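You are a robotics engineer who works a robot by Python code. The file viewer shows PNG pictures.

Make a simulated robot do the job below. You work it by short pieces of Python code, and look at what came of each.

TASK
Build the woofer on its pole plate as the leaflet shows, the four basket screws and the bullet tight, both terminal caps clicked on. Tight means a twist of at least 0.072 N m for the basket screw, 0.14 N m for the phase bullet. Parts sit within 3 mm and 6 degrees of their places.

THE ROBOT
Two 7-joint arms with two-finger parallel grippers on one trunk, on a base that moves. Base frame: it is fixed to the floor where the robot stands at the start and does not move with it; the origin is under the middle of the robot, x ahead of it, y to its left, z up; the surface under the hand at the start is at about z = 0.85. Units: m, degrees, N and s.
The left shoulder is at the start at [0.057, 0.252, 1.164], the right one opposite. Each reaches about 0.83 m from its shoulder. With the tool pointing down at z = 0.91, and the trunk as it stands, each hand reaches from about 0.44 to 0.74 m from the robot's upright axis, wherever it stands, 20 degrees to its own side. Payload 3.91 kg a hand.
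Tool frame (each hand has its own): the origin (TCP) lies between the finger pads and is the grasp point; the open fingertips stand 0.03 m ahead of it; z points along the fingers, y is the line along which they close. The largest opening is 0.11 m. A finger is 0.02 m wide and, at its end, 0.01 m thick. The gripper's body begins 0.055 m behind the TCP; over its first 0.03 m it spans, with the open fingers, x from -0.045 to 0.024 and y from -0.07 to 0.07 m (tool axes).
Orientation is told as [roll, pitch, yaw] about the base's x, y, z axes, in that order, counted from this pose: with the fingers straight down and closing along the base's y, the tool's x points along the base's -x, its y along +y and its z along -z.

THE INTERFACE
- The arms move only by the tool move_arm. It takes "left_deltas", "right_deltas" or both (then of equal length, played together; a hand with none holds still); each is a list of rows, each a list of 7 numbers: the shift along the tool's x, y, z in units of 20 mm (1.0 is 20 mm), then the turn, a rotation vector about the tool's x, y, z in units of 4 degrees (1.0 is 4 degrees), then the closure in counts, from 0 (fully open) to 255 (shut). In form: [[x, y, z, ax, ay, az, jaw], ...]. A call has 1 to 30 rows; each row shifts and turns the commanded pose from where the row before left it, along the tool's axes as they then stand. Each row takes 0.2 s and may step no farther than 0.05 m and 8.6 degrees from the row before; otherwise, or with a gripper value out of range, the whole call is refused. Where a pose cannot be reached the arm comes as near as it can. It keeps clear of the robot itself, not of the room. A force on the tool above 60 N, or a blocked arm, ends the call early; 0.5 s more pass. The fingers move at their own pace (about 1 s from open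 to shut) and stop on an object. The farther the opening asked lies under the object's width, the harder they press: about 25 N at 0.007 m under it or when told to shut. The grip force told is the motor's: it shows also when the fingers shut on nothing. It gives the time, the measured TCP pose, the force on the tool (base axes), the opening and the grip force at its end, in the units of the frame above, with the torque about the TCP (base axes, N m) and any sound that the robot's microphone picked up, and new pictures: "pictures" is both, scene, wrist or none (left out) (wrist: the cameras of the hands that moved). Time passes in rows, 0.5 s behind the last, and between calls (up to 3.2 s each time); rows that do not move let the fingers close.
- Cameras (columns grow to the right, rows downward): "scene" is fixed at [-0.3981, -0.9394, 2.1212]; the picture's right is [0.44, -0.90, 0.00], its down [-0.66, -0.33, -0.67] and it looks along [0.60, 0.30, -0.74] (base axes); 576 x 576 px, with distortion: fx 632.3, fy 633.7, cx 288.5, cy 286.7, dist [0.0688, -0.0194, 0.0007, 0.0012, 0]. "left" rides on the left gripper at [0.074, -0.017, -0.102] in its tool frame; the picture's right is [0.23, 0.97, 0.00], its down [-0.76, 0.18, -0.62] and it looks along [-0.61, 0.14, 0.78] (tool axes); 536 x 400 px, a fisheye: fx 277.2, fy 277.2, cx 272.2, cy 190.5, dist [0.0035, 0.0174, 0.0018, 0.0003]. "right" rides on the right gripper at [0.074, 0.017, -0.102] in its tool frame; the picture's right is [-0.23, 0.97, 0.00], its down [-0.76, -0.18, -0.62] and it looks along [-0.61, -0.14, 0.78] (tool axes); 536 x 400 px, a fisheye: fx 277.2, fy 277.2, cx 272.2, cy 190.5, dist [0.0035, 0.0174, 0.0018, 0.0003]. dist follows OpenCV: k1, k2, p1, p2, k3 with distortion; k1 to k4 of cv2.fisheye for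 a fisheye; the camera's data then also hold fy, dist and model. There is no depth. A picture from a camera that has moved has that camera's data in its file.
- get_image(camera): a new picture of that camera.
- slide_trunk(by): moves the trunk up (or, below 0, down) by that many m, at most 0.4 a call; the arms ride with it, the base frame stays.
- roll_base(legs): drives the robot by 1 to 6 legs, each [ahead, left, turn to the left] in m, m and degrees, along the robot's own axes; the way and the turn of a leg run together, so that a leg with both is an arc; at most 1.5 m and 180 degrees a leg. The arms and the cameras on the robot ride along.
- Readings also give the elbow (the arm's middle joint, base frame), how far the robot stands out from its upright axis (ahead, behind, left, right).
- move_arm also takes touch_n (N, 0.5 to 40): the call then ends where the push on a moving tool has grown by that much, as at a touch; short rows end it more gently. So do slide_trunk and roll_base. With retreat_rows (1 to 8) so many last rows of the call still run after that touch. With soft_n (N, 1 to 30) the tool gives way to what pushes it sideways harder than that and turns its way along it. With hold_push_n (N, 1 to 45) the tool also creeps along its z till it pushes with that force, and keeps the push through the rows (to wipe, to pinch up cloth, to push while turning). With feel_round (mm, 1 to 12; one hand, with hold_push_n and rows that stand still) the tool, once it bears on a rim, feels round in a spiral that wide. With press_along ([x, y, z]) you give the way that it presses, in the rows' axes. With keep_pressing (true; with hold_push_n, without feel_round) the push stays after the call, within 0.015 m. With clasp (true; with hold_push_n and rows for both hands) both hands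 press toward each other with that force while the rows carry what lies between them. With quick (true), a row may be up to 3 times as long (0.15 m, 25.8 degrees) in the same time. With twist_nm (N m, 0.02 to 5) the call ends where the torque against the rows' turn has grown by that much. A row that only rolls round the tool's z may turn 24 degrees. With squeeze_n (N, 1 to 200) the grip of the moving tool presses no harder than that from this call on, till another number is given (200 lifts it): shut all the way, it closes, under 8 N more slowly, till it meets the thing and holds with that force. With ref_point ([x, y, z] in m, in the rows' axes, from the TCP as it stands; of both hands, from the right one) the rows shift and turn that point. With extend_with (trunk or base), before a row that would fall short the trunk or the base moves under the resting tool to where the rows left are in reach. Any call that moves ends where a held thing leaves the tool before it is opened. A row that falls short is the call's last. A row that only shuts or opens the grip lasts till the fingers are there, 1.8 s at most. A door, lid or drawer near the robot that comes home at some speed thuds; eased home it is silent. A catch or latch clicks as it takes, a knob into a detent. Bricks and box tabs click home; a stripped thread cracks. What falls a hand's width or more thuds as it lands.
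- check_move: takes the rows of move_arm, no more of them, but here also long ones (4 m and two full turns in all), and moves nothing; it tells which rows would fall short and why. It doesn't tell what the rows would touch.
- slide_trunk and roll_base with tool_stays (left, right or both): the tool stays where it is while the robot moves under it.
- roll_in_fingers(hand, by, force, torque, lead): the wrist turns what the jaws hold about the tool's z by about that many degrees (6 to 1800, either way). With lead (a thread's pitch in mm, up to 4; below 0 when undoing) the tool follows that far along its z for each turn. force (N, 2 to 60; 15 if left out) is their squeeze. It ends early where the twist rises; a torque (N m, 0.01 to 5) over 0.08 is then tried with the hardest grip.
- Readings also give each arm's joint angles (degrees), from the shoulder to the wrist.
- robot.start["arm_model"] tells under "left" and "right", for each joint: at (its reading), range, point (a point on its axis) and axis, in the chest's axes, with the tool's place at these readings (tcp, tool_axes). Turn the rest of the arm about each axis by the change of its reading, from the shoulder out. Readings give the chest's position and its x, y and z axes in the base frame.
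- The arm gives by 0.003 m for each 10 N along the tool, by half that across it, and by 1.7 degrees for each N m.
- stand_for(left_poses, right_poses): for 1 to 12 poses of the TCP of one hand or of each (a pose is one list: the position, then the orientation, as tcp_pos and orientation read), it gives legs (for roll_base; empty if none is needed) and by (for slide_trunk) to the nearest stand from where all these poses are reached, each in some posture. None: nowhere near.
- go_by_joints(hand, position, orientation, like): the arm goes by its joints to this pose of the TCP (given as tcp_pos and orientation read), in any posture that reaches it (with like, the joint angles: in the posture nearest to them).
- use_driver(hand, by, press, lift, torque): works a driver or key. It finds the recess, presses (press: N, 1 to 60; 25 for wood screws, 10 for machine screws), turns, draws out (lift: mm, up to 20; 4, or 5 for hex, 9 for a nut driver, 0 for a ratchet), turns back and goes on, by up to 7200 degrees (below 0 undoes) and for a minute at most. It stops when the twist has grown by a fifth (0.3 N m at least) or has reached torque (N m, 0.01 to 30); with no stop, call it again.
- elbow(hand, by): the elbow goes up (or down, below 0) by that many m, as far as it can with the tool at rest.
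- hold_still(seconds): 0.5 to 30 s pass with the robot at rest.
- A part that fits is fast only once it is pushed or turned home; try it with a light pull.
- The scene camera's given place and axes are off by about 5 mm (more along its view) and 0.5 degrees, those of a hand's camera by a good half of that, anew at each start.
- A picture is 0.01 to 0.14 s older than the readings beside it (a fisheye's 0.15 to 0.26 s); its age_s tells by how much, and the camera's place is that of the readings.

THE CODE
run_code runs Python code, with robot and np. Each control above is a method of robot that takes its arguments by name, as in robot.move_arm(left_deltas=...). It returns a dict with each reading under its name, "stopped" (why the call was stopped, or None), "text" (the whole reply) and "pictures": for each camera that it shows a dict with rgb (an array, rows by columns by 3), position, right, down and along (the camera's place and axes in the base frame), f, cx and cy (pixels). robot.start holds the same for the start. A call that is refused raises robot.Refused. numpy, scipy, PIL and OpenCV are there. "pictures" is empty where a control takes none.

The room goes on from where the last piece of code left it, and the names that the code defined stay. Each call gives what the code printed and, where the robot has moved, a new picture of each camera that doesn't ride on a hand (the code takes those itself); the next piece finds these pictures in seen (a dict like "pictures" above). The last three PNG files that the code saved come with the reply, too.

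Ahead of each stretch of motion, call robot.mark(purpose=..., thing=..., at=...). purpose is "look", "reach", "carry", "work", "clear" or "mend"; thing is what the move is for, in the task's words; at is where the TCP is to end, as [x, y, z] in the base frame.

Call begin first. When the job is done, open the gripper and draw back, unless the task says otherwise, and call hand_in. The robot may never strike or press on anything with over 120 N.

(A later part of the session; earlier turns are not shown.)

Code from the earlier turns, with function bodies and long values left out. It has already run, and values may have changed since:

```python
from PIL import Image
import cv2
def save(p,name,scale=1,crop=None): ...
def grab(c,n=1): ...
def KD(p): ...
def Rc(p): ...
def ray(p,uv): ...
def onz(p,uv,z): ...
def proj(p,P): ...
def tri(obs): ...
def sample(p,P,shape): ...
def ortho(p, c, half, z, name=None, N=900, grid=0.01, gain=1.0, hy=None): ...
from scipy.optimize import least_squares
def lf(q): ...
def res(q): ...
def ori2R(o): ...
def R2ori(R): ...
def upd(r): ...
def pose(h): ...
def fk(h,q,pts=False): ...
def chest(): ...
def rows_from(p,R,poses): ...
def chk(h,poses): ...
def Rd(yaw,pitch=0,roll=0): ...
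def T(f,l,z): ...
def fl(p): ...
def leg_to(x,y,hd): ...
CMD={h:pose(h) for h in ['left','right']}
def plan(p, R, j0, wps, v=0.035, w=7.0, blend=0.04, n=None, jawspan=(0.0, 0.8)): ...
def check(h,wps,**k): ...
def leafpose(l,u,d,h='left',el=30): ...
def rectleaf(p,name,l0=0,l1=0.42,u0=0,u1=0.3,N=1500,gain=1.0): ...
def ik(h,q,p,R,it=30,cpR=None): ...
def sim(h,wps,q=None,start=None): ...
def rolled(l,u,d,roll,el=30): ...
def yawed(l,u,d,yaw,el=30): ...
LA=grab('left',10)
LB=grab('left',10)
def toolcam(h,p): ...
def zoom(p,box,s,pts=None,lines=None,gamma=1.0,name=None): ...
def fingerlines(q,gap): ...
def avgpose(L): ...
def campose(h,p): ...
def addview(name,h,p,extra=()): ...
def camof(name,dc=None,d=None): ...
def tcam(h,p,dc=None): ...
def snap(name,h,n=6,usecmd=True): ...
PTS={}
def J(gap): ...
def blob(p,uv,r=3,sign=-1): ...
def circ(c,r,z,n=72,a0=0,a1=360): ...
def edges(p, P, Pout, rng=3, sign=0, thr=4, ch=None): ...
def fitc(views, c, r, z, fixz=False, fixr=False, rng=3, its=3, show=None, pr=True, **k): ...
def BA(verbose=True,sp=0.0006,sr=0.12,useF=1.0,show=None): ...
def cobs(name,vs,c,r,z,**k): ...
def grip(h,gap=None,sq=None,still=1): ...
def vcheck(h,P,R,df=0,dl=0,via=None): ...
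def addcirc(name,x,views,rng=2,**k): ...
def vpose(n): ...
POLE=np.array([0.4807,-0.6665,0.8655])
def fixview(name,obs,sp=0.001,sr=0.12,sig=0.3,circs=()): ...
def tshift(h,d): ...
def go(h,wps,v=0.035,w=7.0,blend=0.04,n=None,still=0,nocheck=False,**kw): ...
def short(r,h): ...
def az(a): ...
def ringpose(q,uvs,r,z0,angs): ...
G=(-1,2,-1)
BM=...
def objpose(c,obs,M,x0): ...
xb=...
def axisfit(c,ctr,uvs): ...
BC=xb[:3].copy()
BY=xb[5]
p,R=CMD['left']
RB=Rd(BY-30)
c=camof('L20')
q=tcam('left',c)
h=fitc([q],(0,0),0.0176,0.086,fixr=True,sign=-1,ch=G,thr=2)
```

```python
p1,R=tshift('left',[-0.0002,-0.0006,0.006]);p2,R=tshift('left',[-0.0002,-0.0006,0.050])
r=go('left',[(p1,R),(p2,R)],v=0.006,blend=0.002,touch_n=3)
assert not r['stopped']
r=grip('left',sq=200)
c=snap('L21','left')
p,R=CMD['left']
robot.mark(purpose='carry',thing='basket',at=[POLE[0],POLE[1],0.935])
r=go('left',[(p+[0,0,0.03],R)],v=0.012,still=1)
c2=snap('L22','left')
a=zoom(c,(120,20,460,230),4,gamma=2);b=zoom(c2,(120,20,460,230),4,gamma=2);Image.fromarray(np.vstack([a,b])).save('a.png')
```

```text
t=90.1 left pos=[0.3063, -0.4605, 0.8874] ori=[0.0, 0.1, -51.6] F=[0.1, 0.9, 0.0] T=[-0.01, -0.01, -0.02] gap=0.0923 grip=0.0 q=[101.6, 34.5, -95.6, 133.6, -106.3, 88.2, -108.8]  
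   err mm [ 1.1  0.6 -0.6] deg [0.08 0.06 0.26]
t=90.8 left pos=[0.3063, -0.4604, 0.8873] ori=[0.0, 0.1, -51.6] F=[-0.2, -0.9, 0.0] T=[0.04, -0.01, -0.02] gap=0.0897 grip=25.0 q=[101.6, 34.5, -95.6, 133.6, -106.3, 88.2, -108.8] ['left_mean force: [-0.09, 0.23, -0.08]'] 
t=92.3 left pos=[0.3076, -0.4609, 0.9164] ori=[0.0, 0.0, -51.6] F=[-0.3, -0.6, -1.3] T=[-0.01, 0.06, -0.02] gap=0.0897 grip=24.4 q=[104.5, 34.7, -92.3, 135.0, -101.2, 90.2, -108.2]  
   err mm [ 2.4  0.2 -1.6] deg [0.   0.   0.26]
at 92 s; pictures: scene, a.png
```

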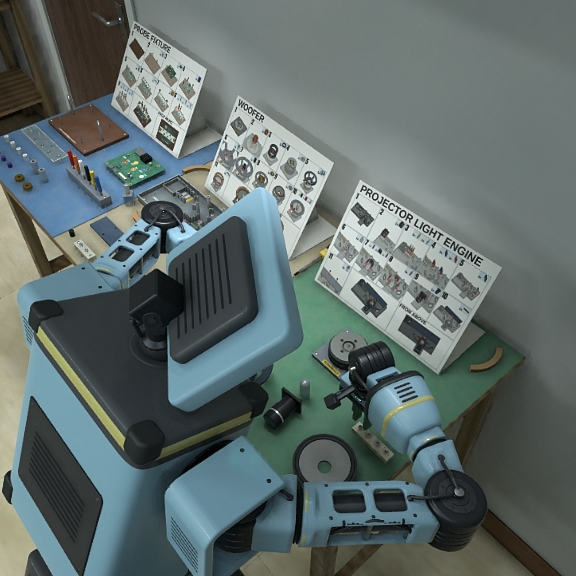

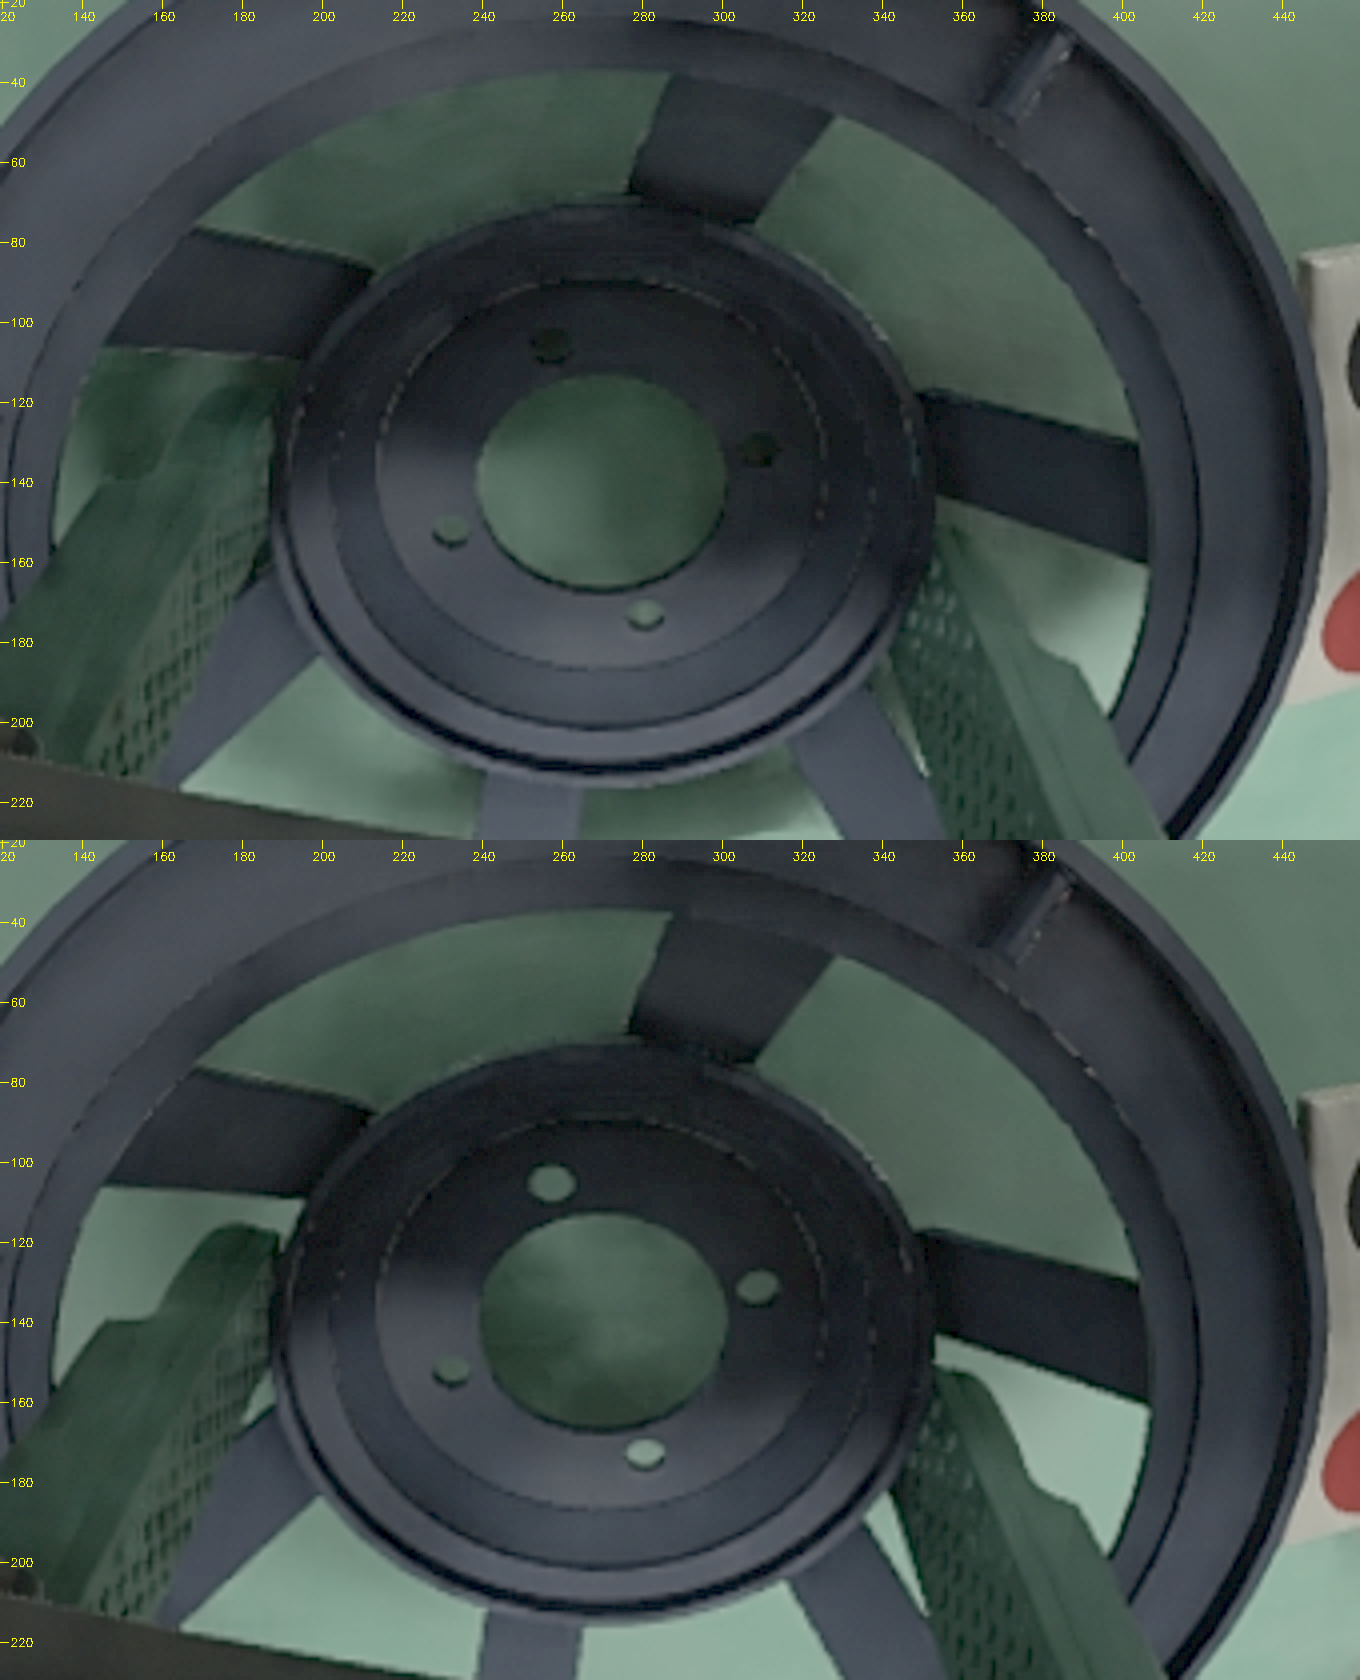

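```python
q=tcam('left',camof('L22'))
HB=[blob(q,uv,7,1) for uv in [(257.3,105),(308.7,131.2),(280.7,172.3),(232.3,152.2)]];print(HB)
xr,e=ringpose(q,HB,0.02305,0.035,[0,90,180,270]);print(xr,e)
# hF tool angle xr[3] -> world azimuth = yaw+180-xr[3]; it must end at 157.3+90
YB=157.3+90-180+xr[3];print(YB)
p,R=CMD['left'];tg=np.array([POLE[0],POLE[1],0.958])
wps=[(np.array([p[0]+0.01,p[1]-0.005,0.98]),Rd(-45)),(tg+[0,0,0.018],Rd(YB)),(tg,Rd(YB))]
print(check('left',wps,v=0.025,w=6))
```

```text
[(np.float64(257.58), np.float64(105.45)), (np.float64(308.76), np.float64(131.18)), (np.float64(280.73), np.float64(172.61)), (np.float64(233.21), np.float64(151.46))]
[  0.       0.0002   0.0379 -29.8209] [ 0.03  0.21  0.1   0.02  0.14 -0.18 -0.27 -0.08]
37.47912242317557
left 19 every row is in reach
every row is in reach
at 92 s; pictures: scene
```

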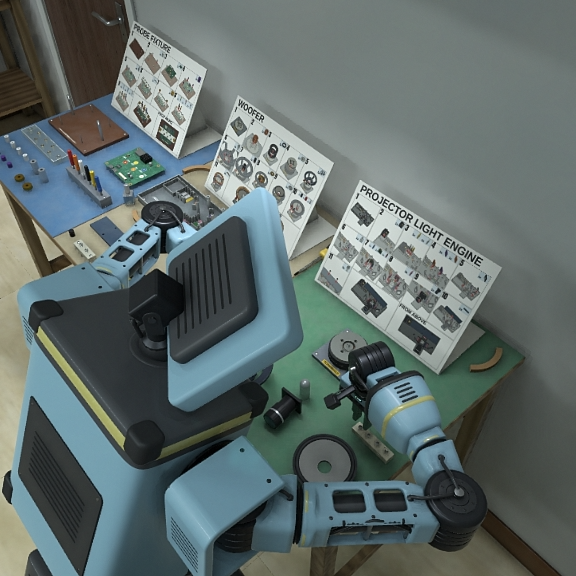

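```python
r=go('left',wps,v=0.025,w=6,still=2)
c=snap('L23','left');save(c,'l.png',2)
zoom(c,(200,70,340,200),9,gamma=2,name='a.png',pts=proj(c,[PTS[k] for k in['pF','pR','pL','pB','stud']]))
```

```text
t=96.6 left pos=[0.4833, -0.6646, 0.9574] ori=[-0.2, 0.1, 37.7] F=[-0.3, 0.4, -1.8] T=[-0.03, -0.04, 0.03] gap=0.0897 grip=25.1 q=[111.1, 4.8, -86.5, 67.9, -94.6, 91.5, -56.5] ['left_mean force: [0.05, -0.44, -2.11]'] 
   err mm [ 2.6  1.4 -0.6] deg [-0.22 -0.04  0.22]
at 97 s; pictures: scene, l.png, a.png
```

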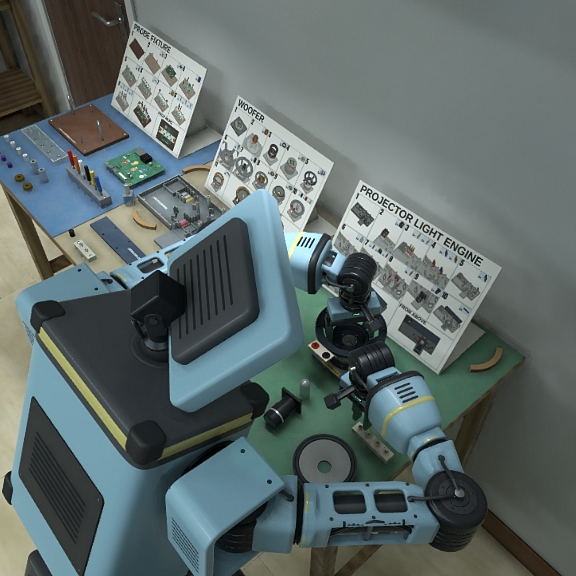

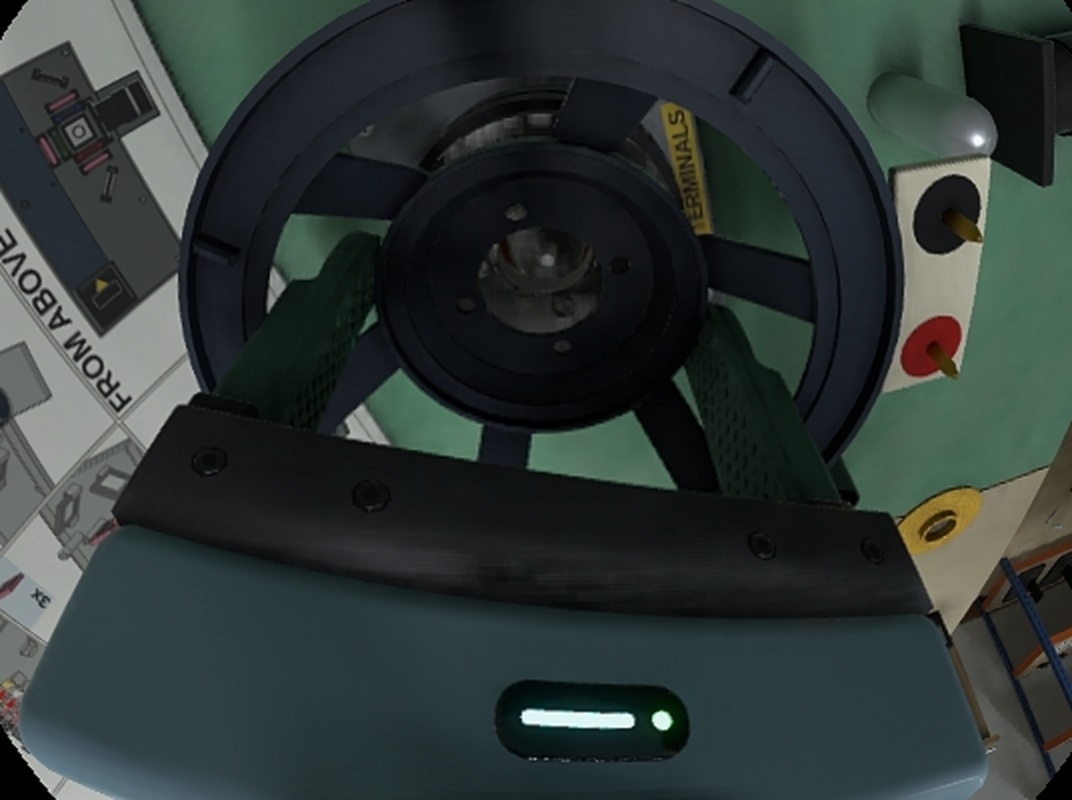

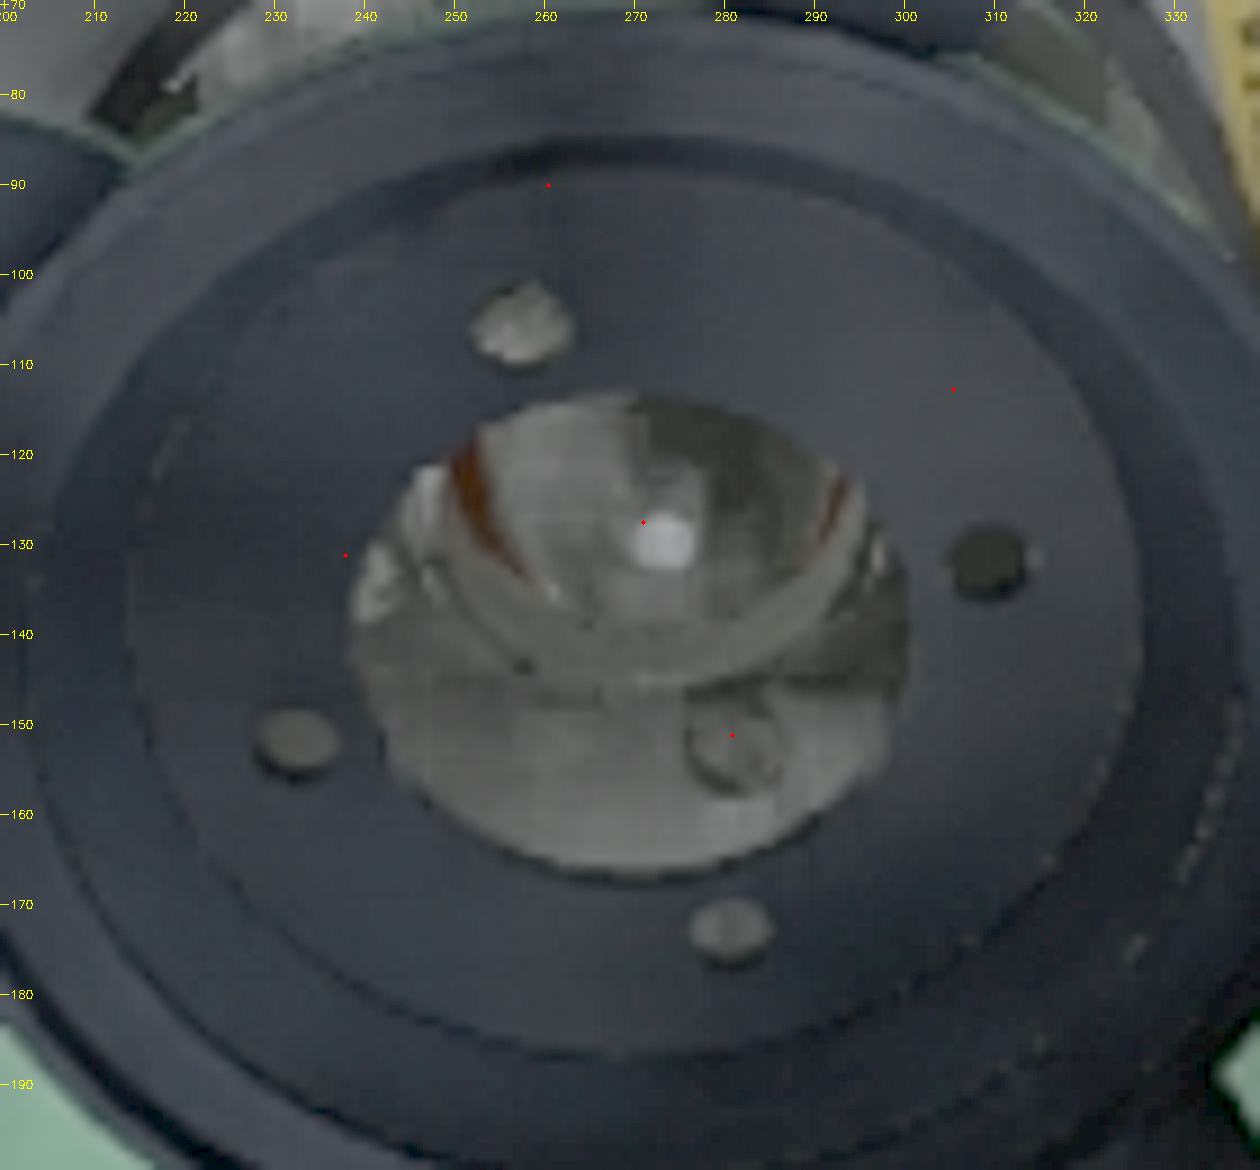

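```python
p,R=fixview('L23',{'stud':(273.3,129.7),'pL':(281.2,152.3),'bBR':(183,64)},sig=0.6,sp=0.0015)
d=(np.r_[POLE[:2],0.8965]-p)@R;print(d)
p1,R=tshift('left',[d[0]-0.0005,d[1]-0.0002,d[2]-0.0445])
r=go('left',[(p1,Rd(YB-0.2))],v=0.006,still=2)
c=snap('L24','left',n=10)
zoom(c,(215,85,330,190),11,gamma=2,name='a.png',pts=proj(c,[PTS[k] for k in['pF','pR','pL','pB','stud']]))
```

```text
L23 pose [ 0.4819 -0.6672  0.9586] [-0.11  0.1  37.55] cmd [ 0.4807 -0.666   0.958 ] res [[-0.9, -0.1], [0.8, 0.5], [-0.0, -0.6]]
[0.0001 0.0018 0.0621]
t=98.1 left pos=[0.4828, -0.6628, 0.939] ori=[-0.2, 0.1, 37.7] F=[0.7, -0.1, -2.7] T=[-0.01, -0.02, 0.0] gap=0.0897 grip=25.0 q=[109.5, 5.2, -87.4, 68.3, -95.6, 90.0, -56.4] ['left_mean force: [0.24, -0.25, -1.89]'] 
   err mm [ 2.7  1.6 -1.4] deg [-0.22 -0.04  0.42]
at 98 s; pictures: scene, a.png
```

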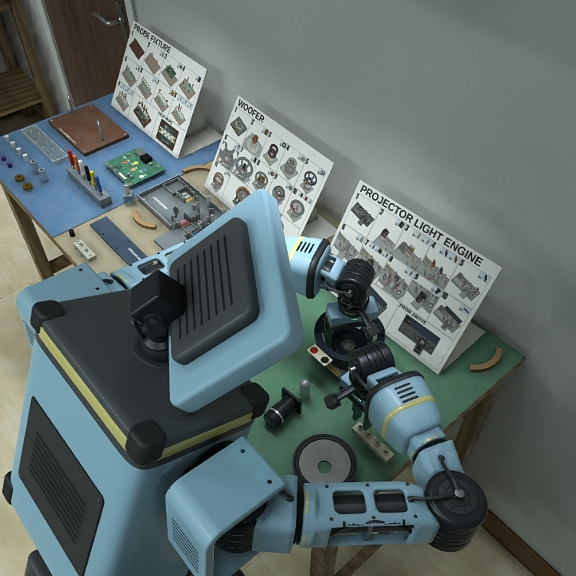

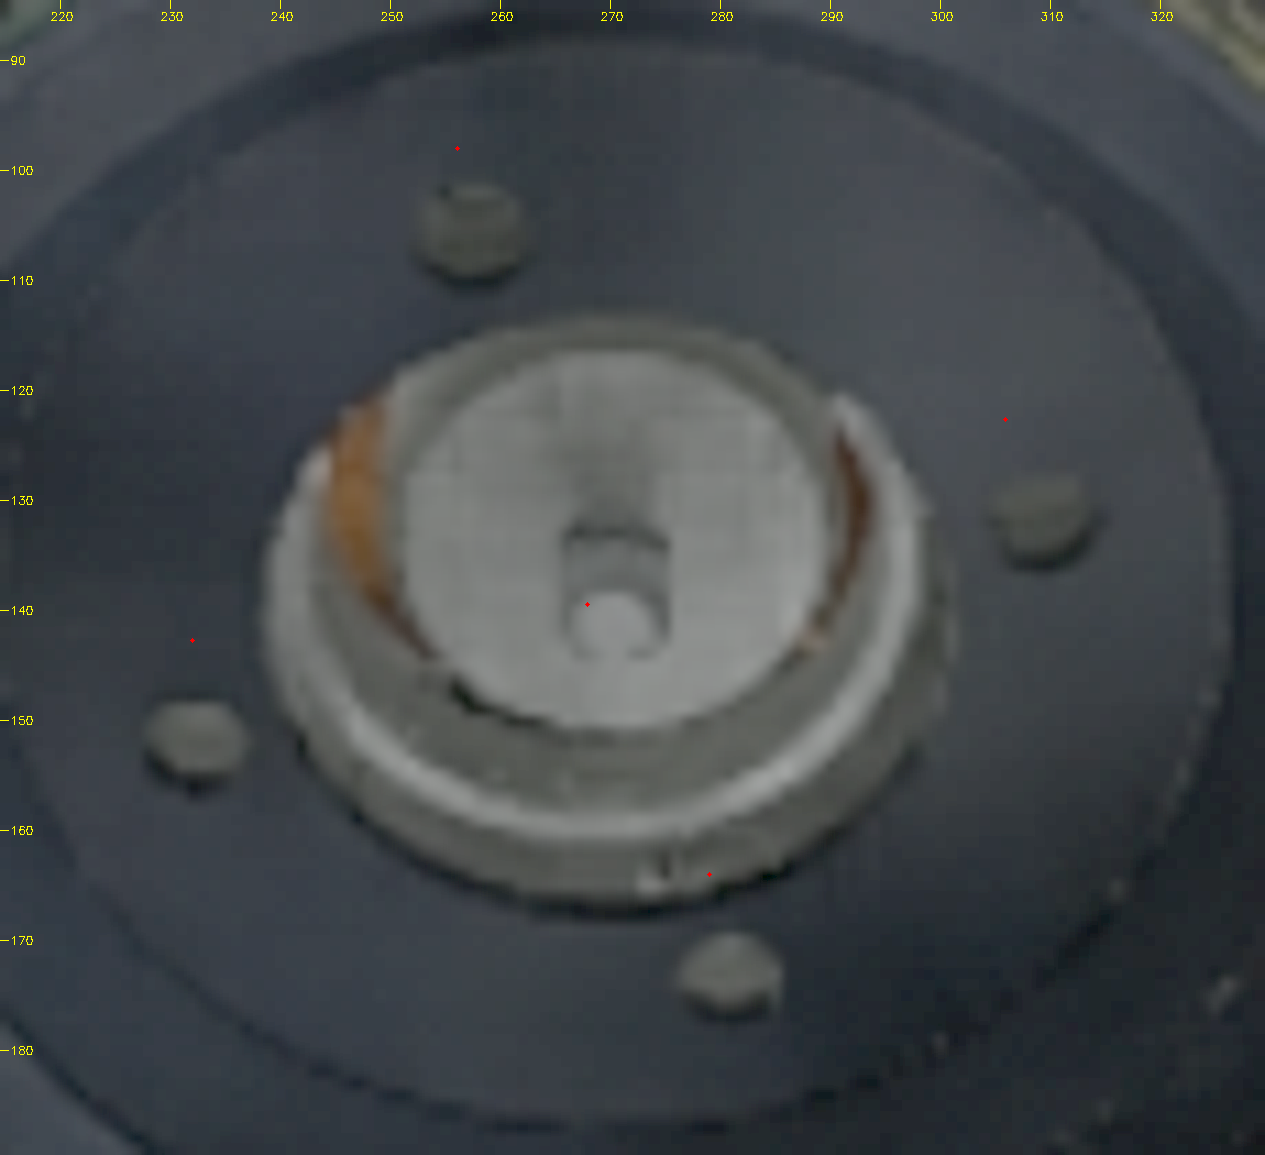

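```python
c=camof('L24');q=tcam('left',c)
h=fitc([(q,110,250)],(0,0),0.0176,0.0395,fixr=True,sign=-1,thr=2)
h=fitc([(q,-100,100)],(0,0),0.0176,0.0379,fixr=True,fixz=True,sign=-1,thr=2)
for zz in(0.043,0.045,0.047):
    x=fitc([q],(0,0),0.011,zz,fixz=True,sign=-1,thr=3,rng=2)
```

```text
circle c=(0.0021,-0.0004) r=0.0176 z=0.0351 n=[34] medres=0.07
circle c=(-0.0001,-0.0002) r=0.0176 z=0.0379 n=[44] medres=0.28
circle c=(0.0019,-0.0001) r=0.0114 z=0.0430 n=[88] medres=0.10
circle c=(0.0009,0.0001) r=0.0115 z=0.0450 n=[88] medres=0.10
circle c=(-0.0001,0.0003) r=0.0117 z=0.0470 n=[88] medres=0.10
at 98 s; pictures: none, as the robot has not moved
```

```python
p1,R=tshift('left',[0.0004,0.0001,0.011])
r=go('left',[(p1,R)],v=0.0016,touch_n=5)
c=snap('L25','left',n=10,usecmd=False)
zoom(c,(215,85,330,190),11,gamma=2,name='a.png')
```

```text
t=99.6 left pos=[0.4827, -0.6642, 0.9367] ori=[-0.2, 0.1, 37.7] F=[0.1, 0.3, -1.8] T=[-0.03, -0.02, 0.01] gap=0.0897 grip=24.8 q=[109.5, 5.1, -87.4, 68.3, -95.7, 90.0, -56.4] ["stopped in row 5 (left hand): the force on the tool changed by as much as was asked; the commanded pose now lies on the row's line, as far along as the tool got"] 
   err mm [3.  0.4 7.3] deg [-0.22 -0.04  0.42]
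at 100 s; pictures: scene, a.png
```

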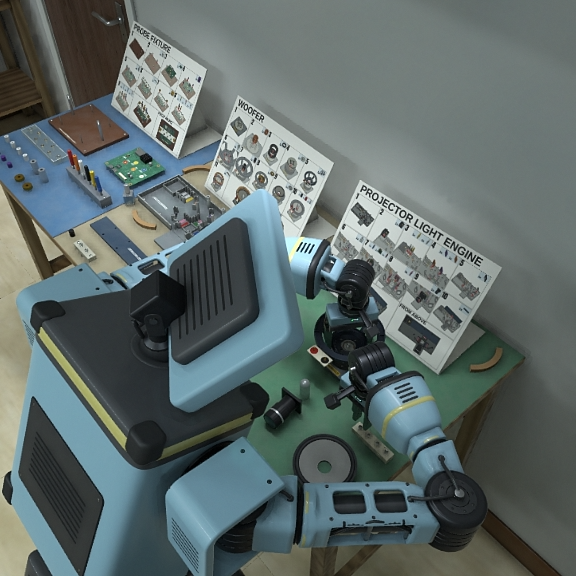

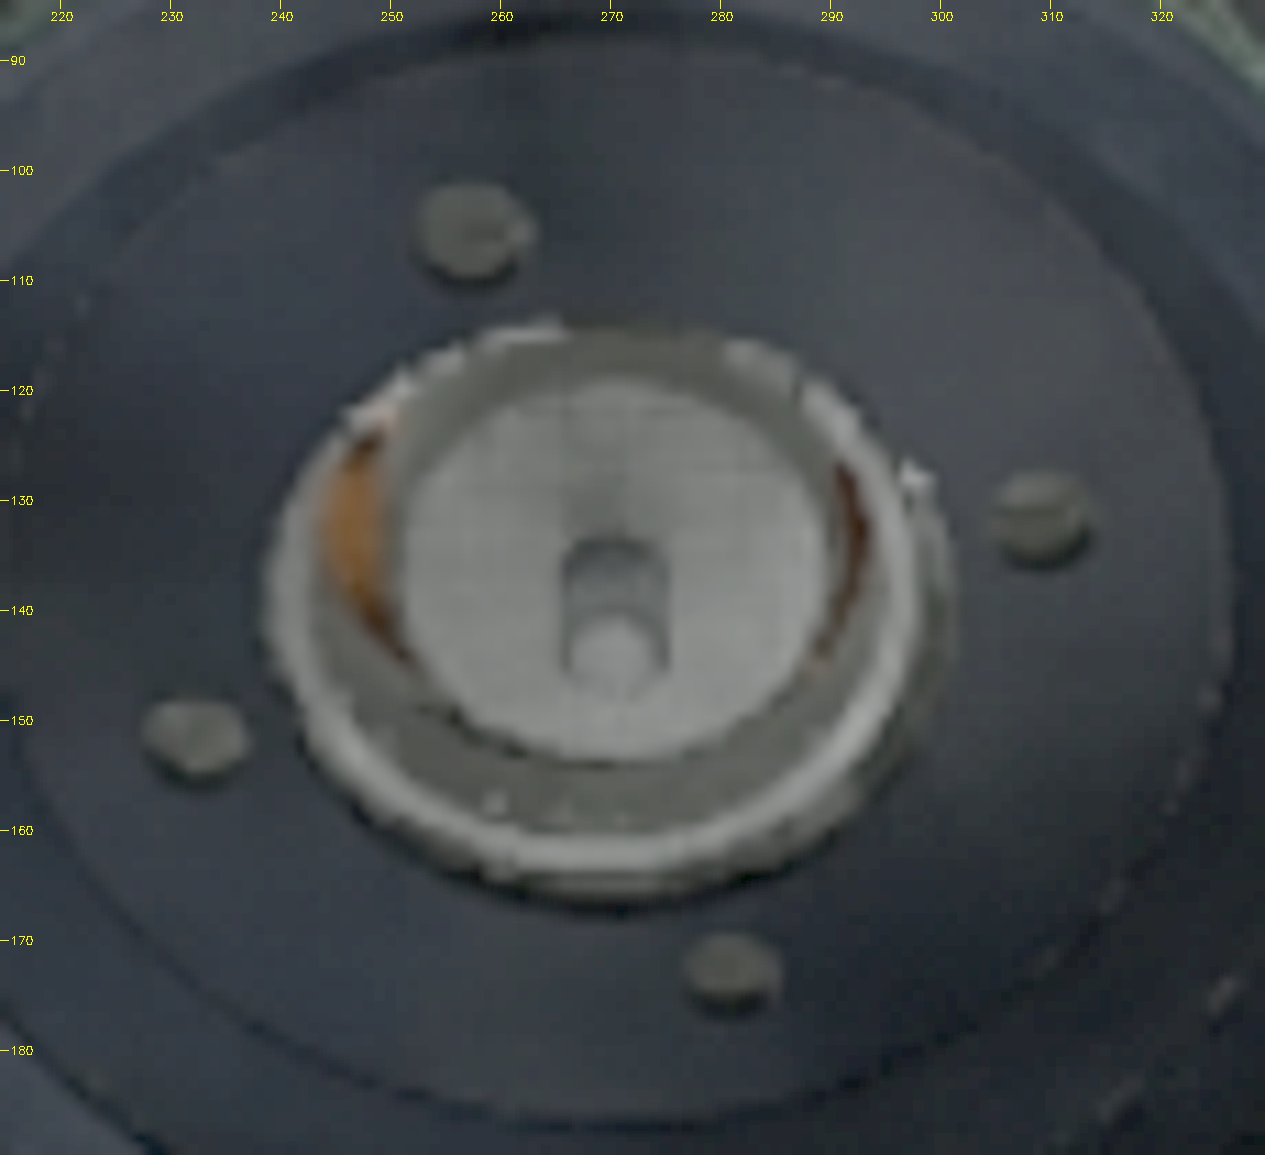

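```python
p1,R=tshift('left',[0.0,-0.0007,0.0003]);p2,R=tshift('left',[0.0,-0.0007,0.0075])
r=go('left',[(p1,R),(p2,R)],v=0.0012,blend=0.0002,touch_n=5)
c=snap('L26','left',n=10,usecmd=False)
zoom(c,(215,85,330,190),11,gamma=2,name='a.png')
```

```text
t=101.5 left pos=[0.482, -0.6648, 0.9347] ori=[-0.1, 0.0, 37.7] F=[-0.1, 0.9, -1.6] T=[-0.03, -0.01, 0.01] gap=0.0897 grip=24.8 q=[109.3, 4.8, -87.6, 67.9, -95.8, 89.9, -56.5] ["stopped in row 7 (left hand): the force on the tool changed by as much as was asked; the commanded pose now lies on the row's line, as far along as the tool got"] 
   err mm [-1.1 -0.   5.5] deg [ 0.14 -0.02 -0.  ]
at 101 s; pictures: scene, a.png
```

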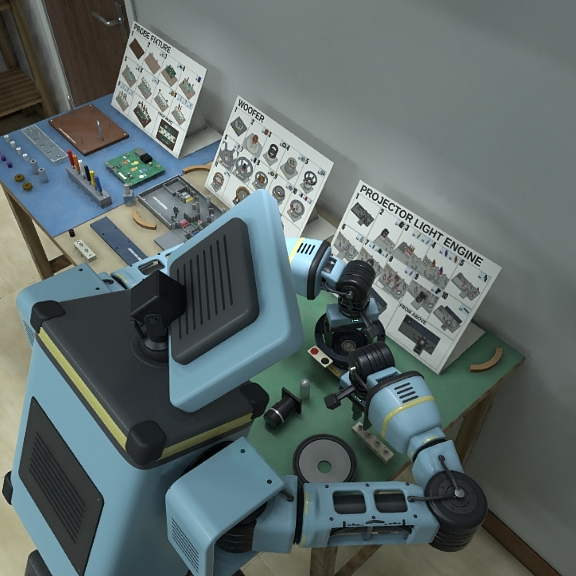

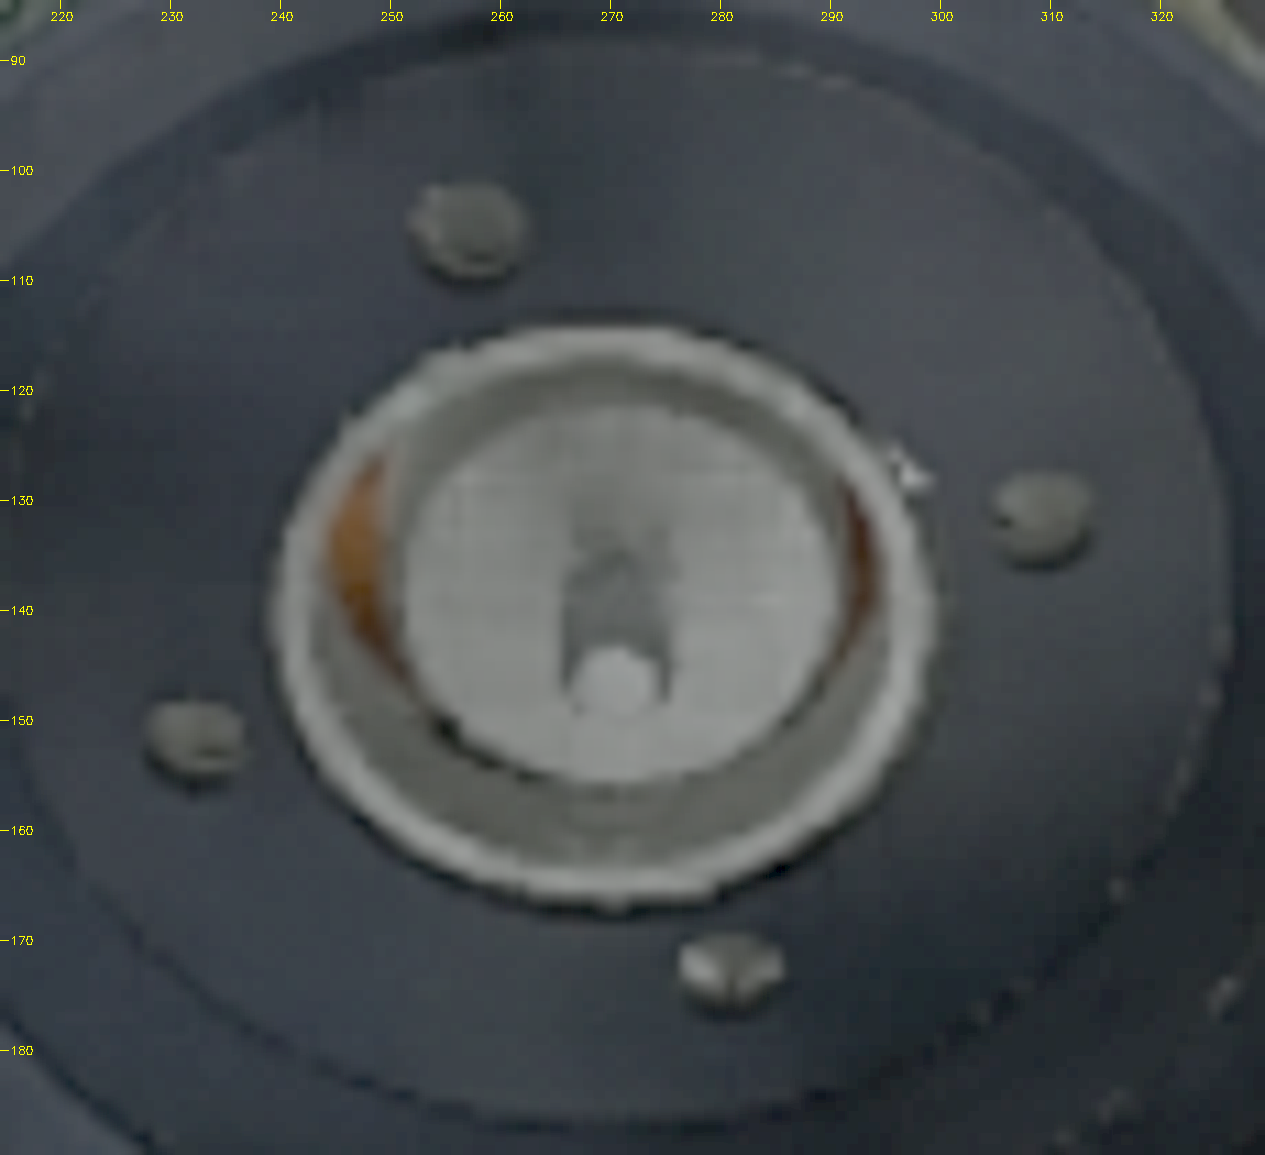

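```python
c=camof('L26');q=tcam('left',c)
for zz in(0.039,0.041): x=fitc([q],(0,0),0.0115,zz,fixz=True,sign=-1,thr=3,rng=2)
p1,R=tshift('left',[0.0,0.0006,0.0005]);p2,R=tshift('left',[0.0,0.0006,0.0022])
r=go('left',[(p1,R),(p2,R)],n=2,blend=0.0001,still=2)
c=snap('L27','left',n=16,usecmd=False)
ims=[zoom(c,(int(u)-10,int(v)-10,int(u)+10,int(v)+10),18,gamma=1.0) for u,v in HB]
im=np.hstack(ims).astype(float);Image.fromarray(np.clip((im-8)*4.5,0,255).astype(np.uint8)).save('b.png')
zoom(c,(215,85,330,190),9,gamma=2,name='a.png')
```

```text
circle c=(0.0009,0.0004) r=0.0113 z=0.0390 n=[88] medres=0.13
circle c=(-0.0001,0.0006) r=0.0115 z=0.0410 n=[88] medres=0.13
t=102.3 left pos=[0.4819, -0.6647, 0.9344] ori=[0.1, -0.1, 37.5] F=[0.3, 0.7, 4.2] T=[0.17, 0.08, -0.03] gap=0.0897 grip=24.9 q=[109.3, 4.7, -87.6, 67.6, -95.7, 90.0, -56.6] ['left_mean force: [0.31, -0.17, 4.23]'] 
   err mm [-0.9 -0.4  1.9] deg [ 0.36  0.02 -0.2 ]
at 102 s; pictures: scene, b.png, a.png
```

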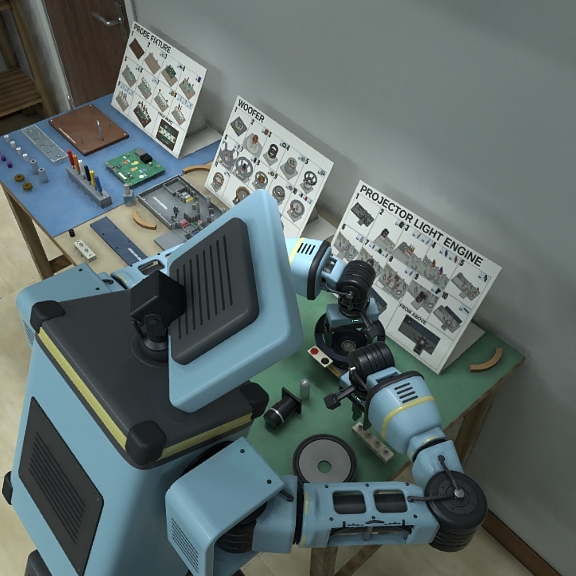

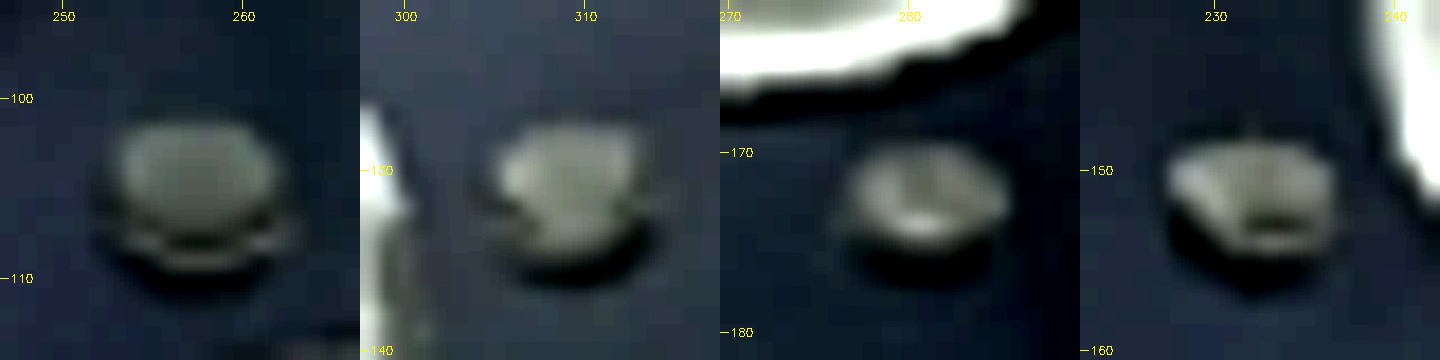

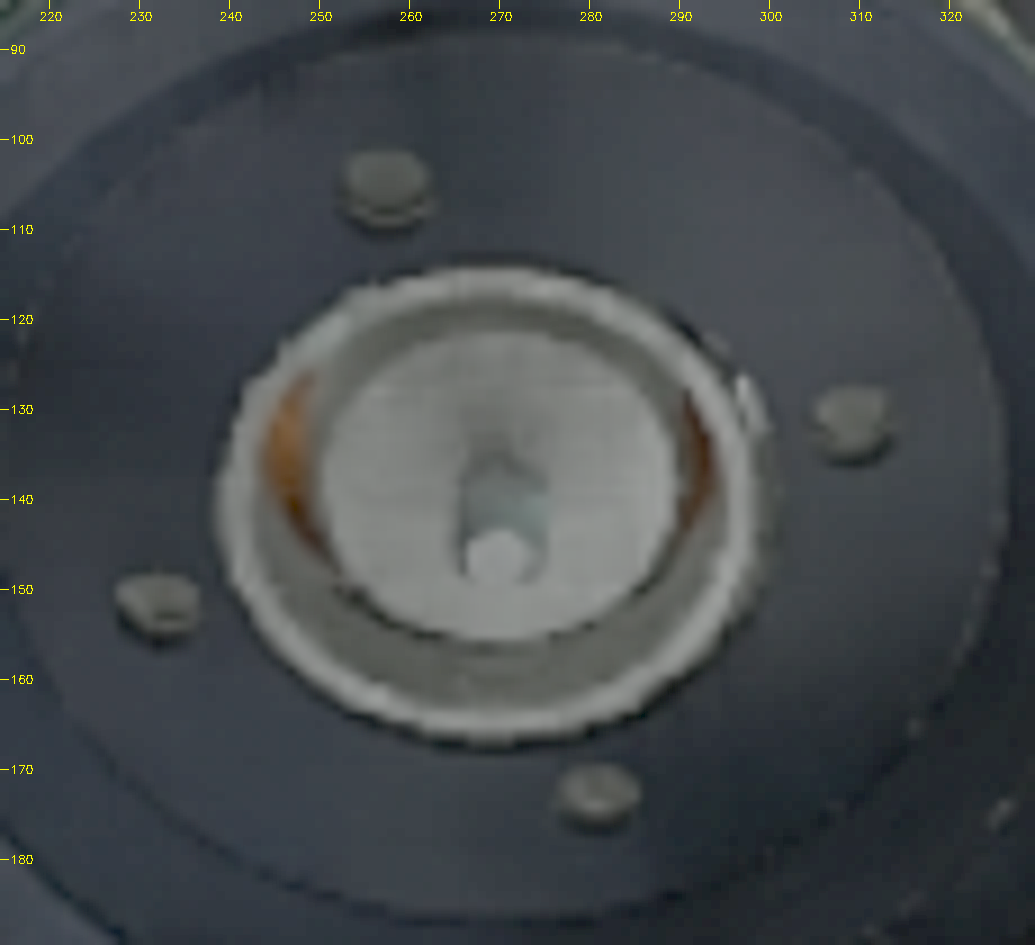

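```python
p1,R=tshift('left',[0.0005,0.0,-0.0018])
r=go('left',[(p1,R)],n=2,still=1)
robot.mark(purpose='clear',thing='basket',at=[0.481,-0.666,1.0])
r=grip('left',gap=0.0928,still=2)
c=snap('L28','left',n=16,usecmd=False)
ims=[zoom(c,(int(u)-10,int(v)-10,int(u)+10,int(v)+10),18,gamma=1.0) for u,v in HB]
im=np.hstack(ims).astype(float);Image.fromarray(np.clip((im-8)*4.5,0,255).astype(np.uint8)).save('b.png')
zoom(c,(120,20,460,230),4,gamma=2,name='a.png')
```

```text
t=103.1 left pos=[0.4809, -0.6632, 0.9351] ori=[0.1, -0.1, 37.5] F=[-0.4, 0.2, 0.1] T=[0.06, -0.04, -0.02] gap=0.0897 grip=25.1 q=[109.3, 4.9, -87.6, 68.0, -95.7, 90.0, -56.4]  
   err mm [-1.5  1.4  0.8] deg [ 0.36  0.02 -0.2 ]
t=103.9 left pos=[0.481, -0.6629, 0.9334] ori=[0.1, -0.1, 37.5] F=[-0.4, 0.3, 0.2] T=[0.02, 0.0, 0.03] gap=0.0928 grip=0.0 q=[109.2, 4.9, -87.6, 68.0, -95.8, 89.9, -56.4] ['left_mean force: [-0.32, -0.07, 0.06]']
at 104 s; pictures: scene, b.png, a.png
```

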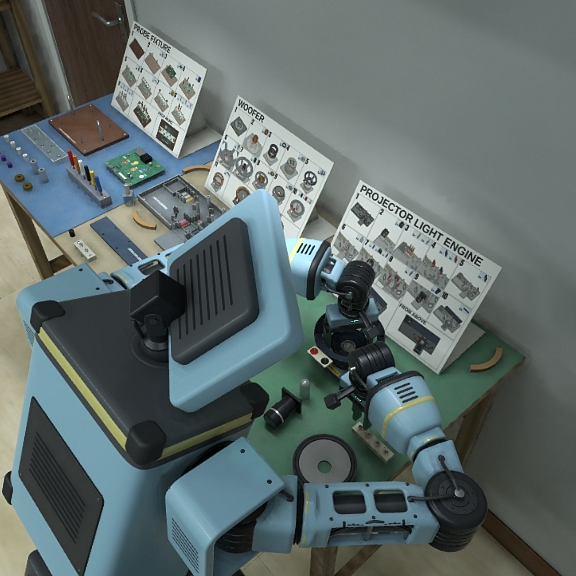

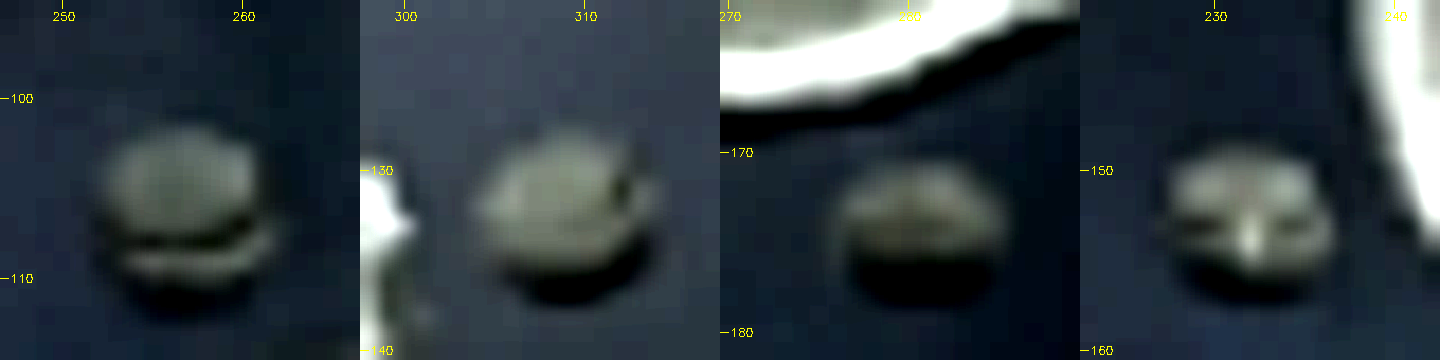

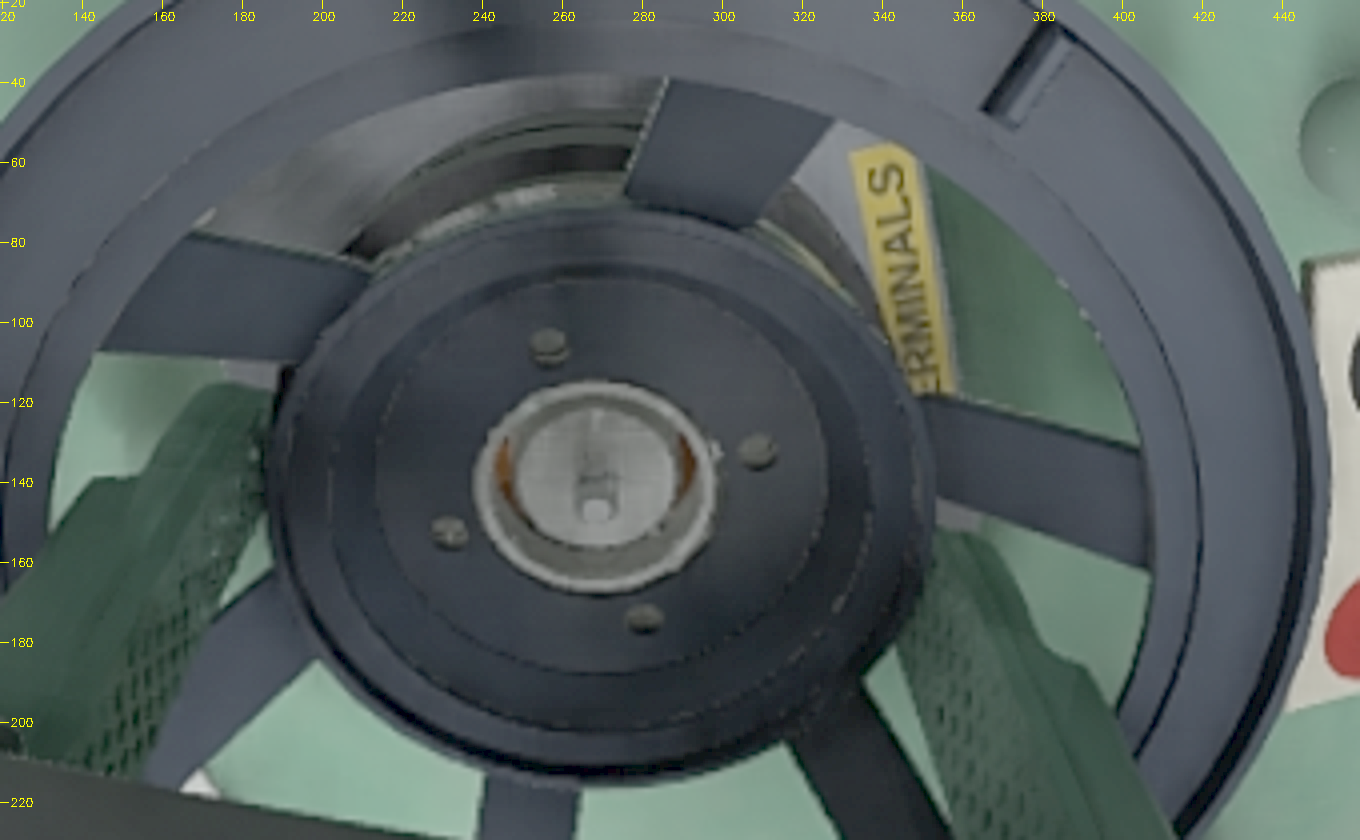

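```python
p,R=CMD['left']
r=go('left',[(p+[0,0,0.058],R)],v=0.012,still=2)
c=snap('L29','left',n=10);save(c,'l.png',2)
T_=[('L2',(10,55,60,105)),('L12',(170,185,220,235)),('L10',(445,215,495,265)),('L8',(335,210,385,260)),('R6',(496,200,536,250)),('LB',(300,180,340,230))]
addview('LB','left',LB);addview('LA','left',LA)
ims=[cv2.resize(zoom(camof(v),b,10,gamma=1.5),(500,500)) for v,b in T_]
Image.fromarray(np.vstack([np.hstack(ims[:3]),np.hstack(ims[3:])])).save('a.png')
a=zoom(camof('LA'),(60,0,160,100),7,gamma=1.4);b=zoom(camof('R0'),(230,170,330,270),7,gamma=1.3)
Image.fromarray(np.hstack([a,b])).save('b.png')
```

```text
t=105.8 left pos=[0.4825, -0.6646, 0.9917] ori=[0.1, -0.1, 37.5] F=[0.0, -0.4, -0.6] T=[0.0, 0.0, 0.01] gap=0.0928 grip=0.0 q=[114.1, 4.7, -84.7, 67.9, -92.5, 94.8, -56.4] ['left_mean force: [0.11, 0.02, -0.06]'] 
   err mm [ 0.1 -0.  -0.6] deg [ 0.36  0.02 -0.2 ]
at 106 s; pictures: scene, l.png, a.png, b.png
```

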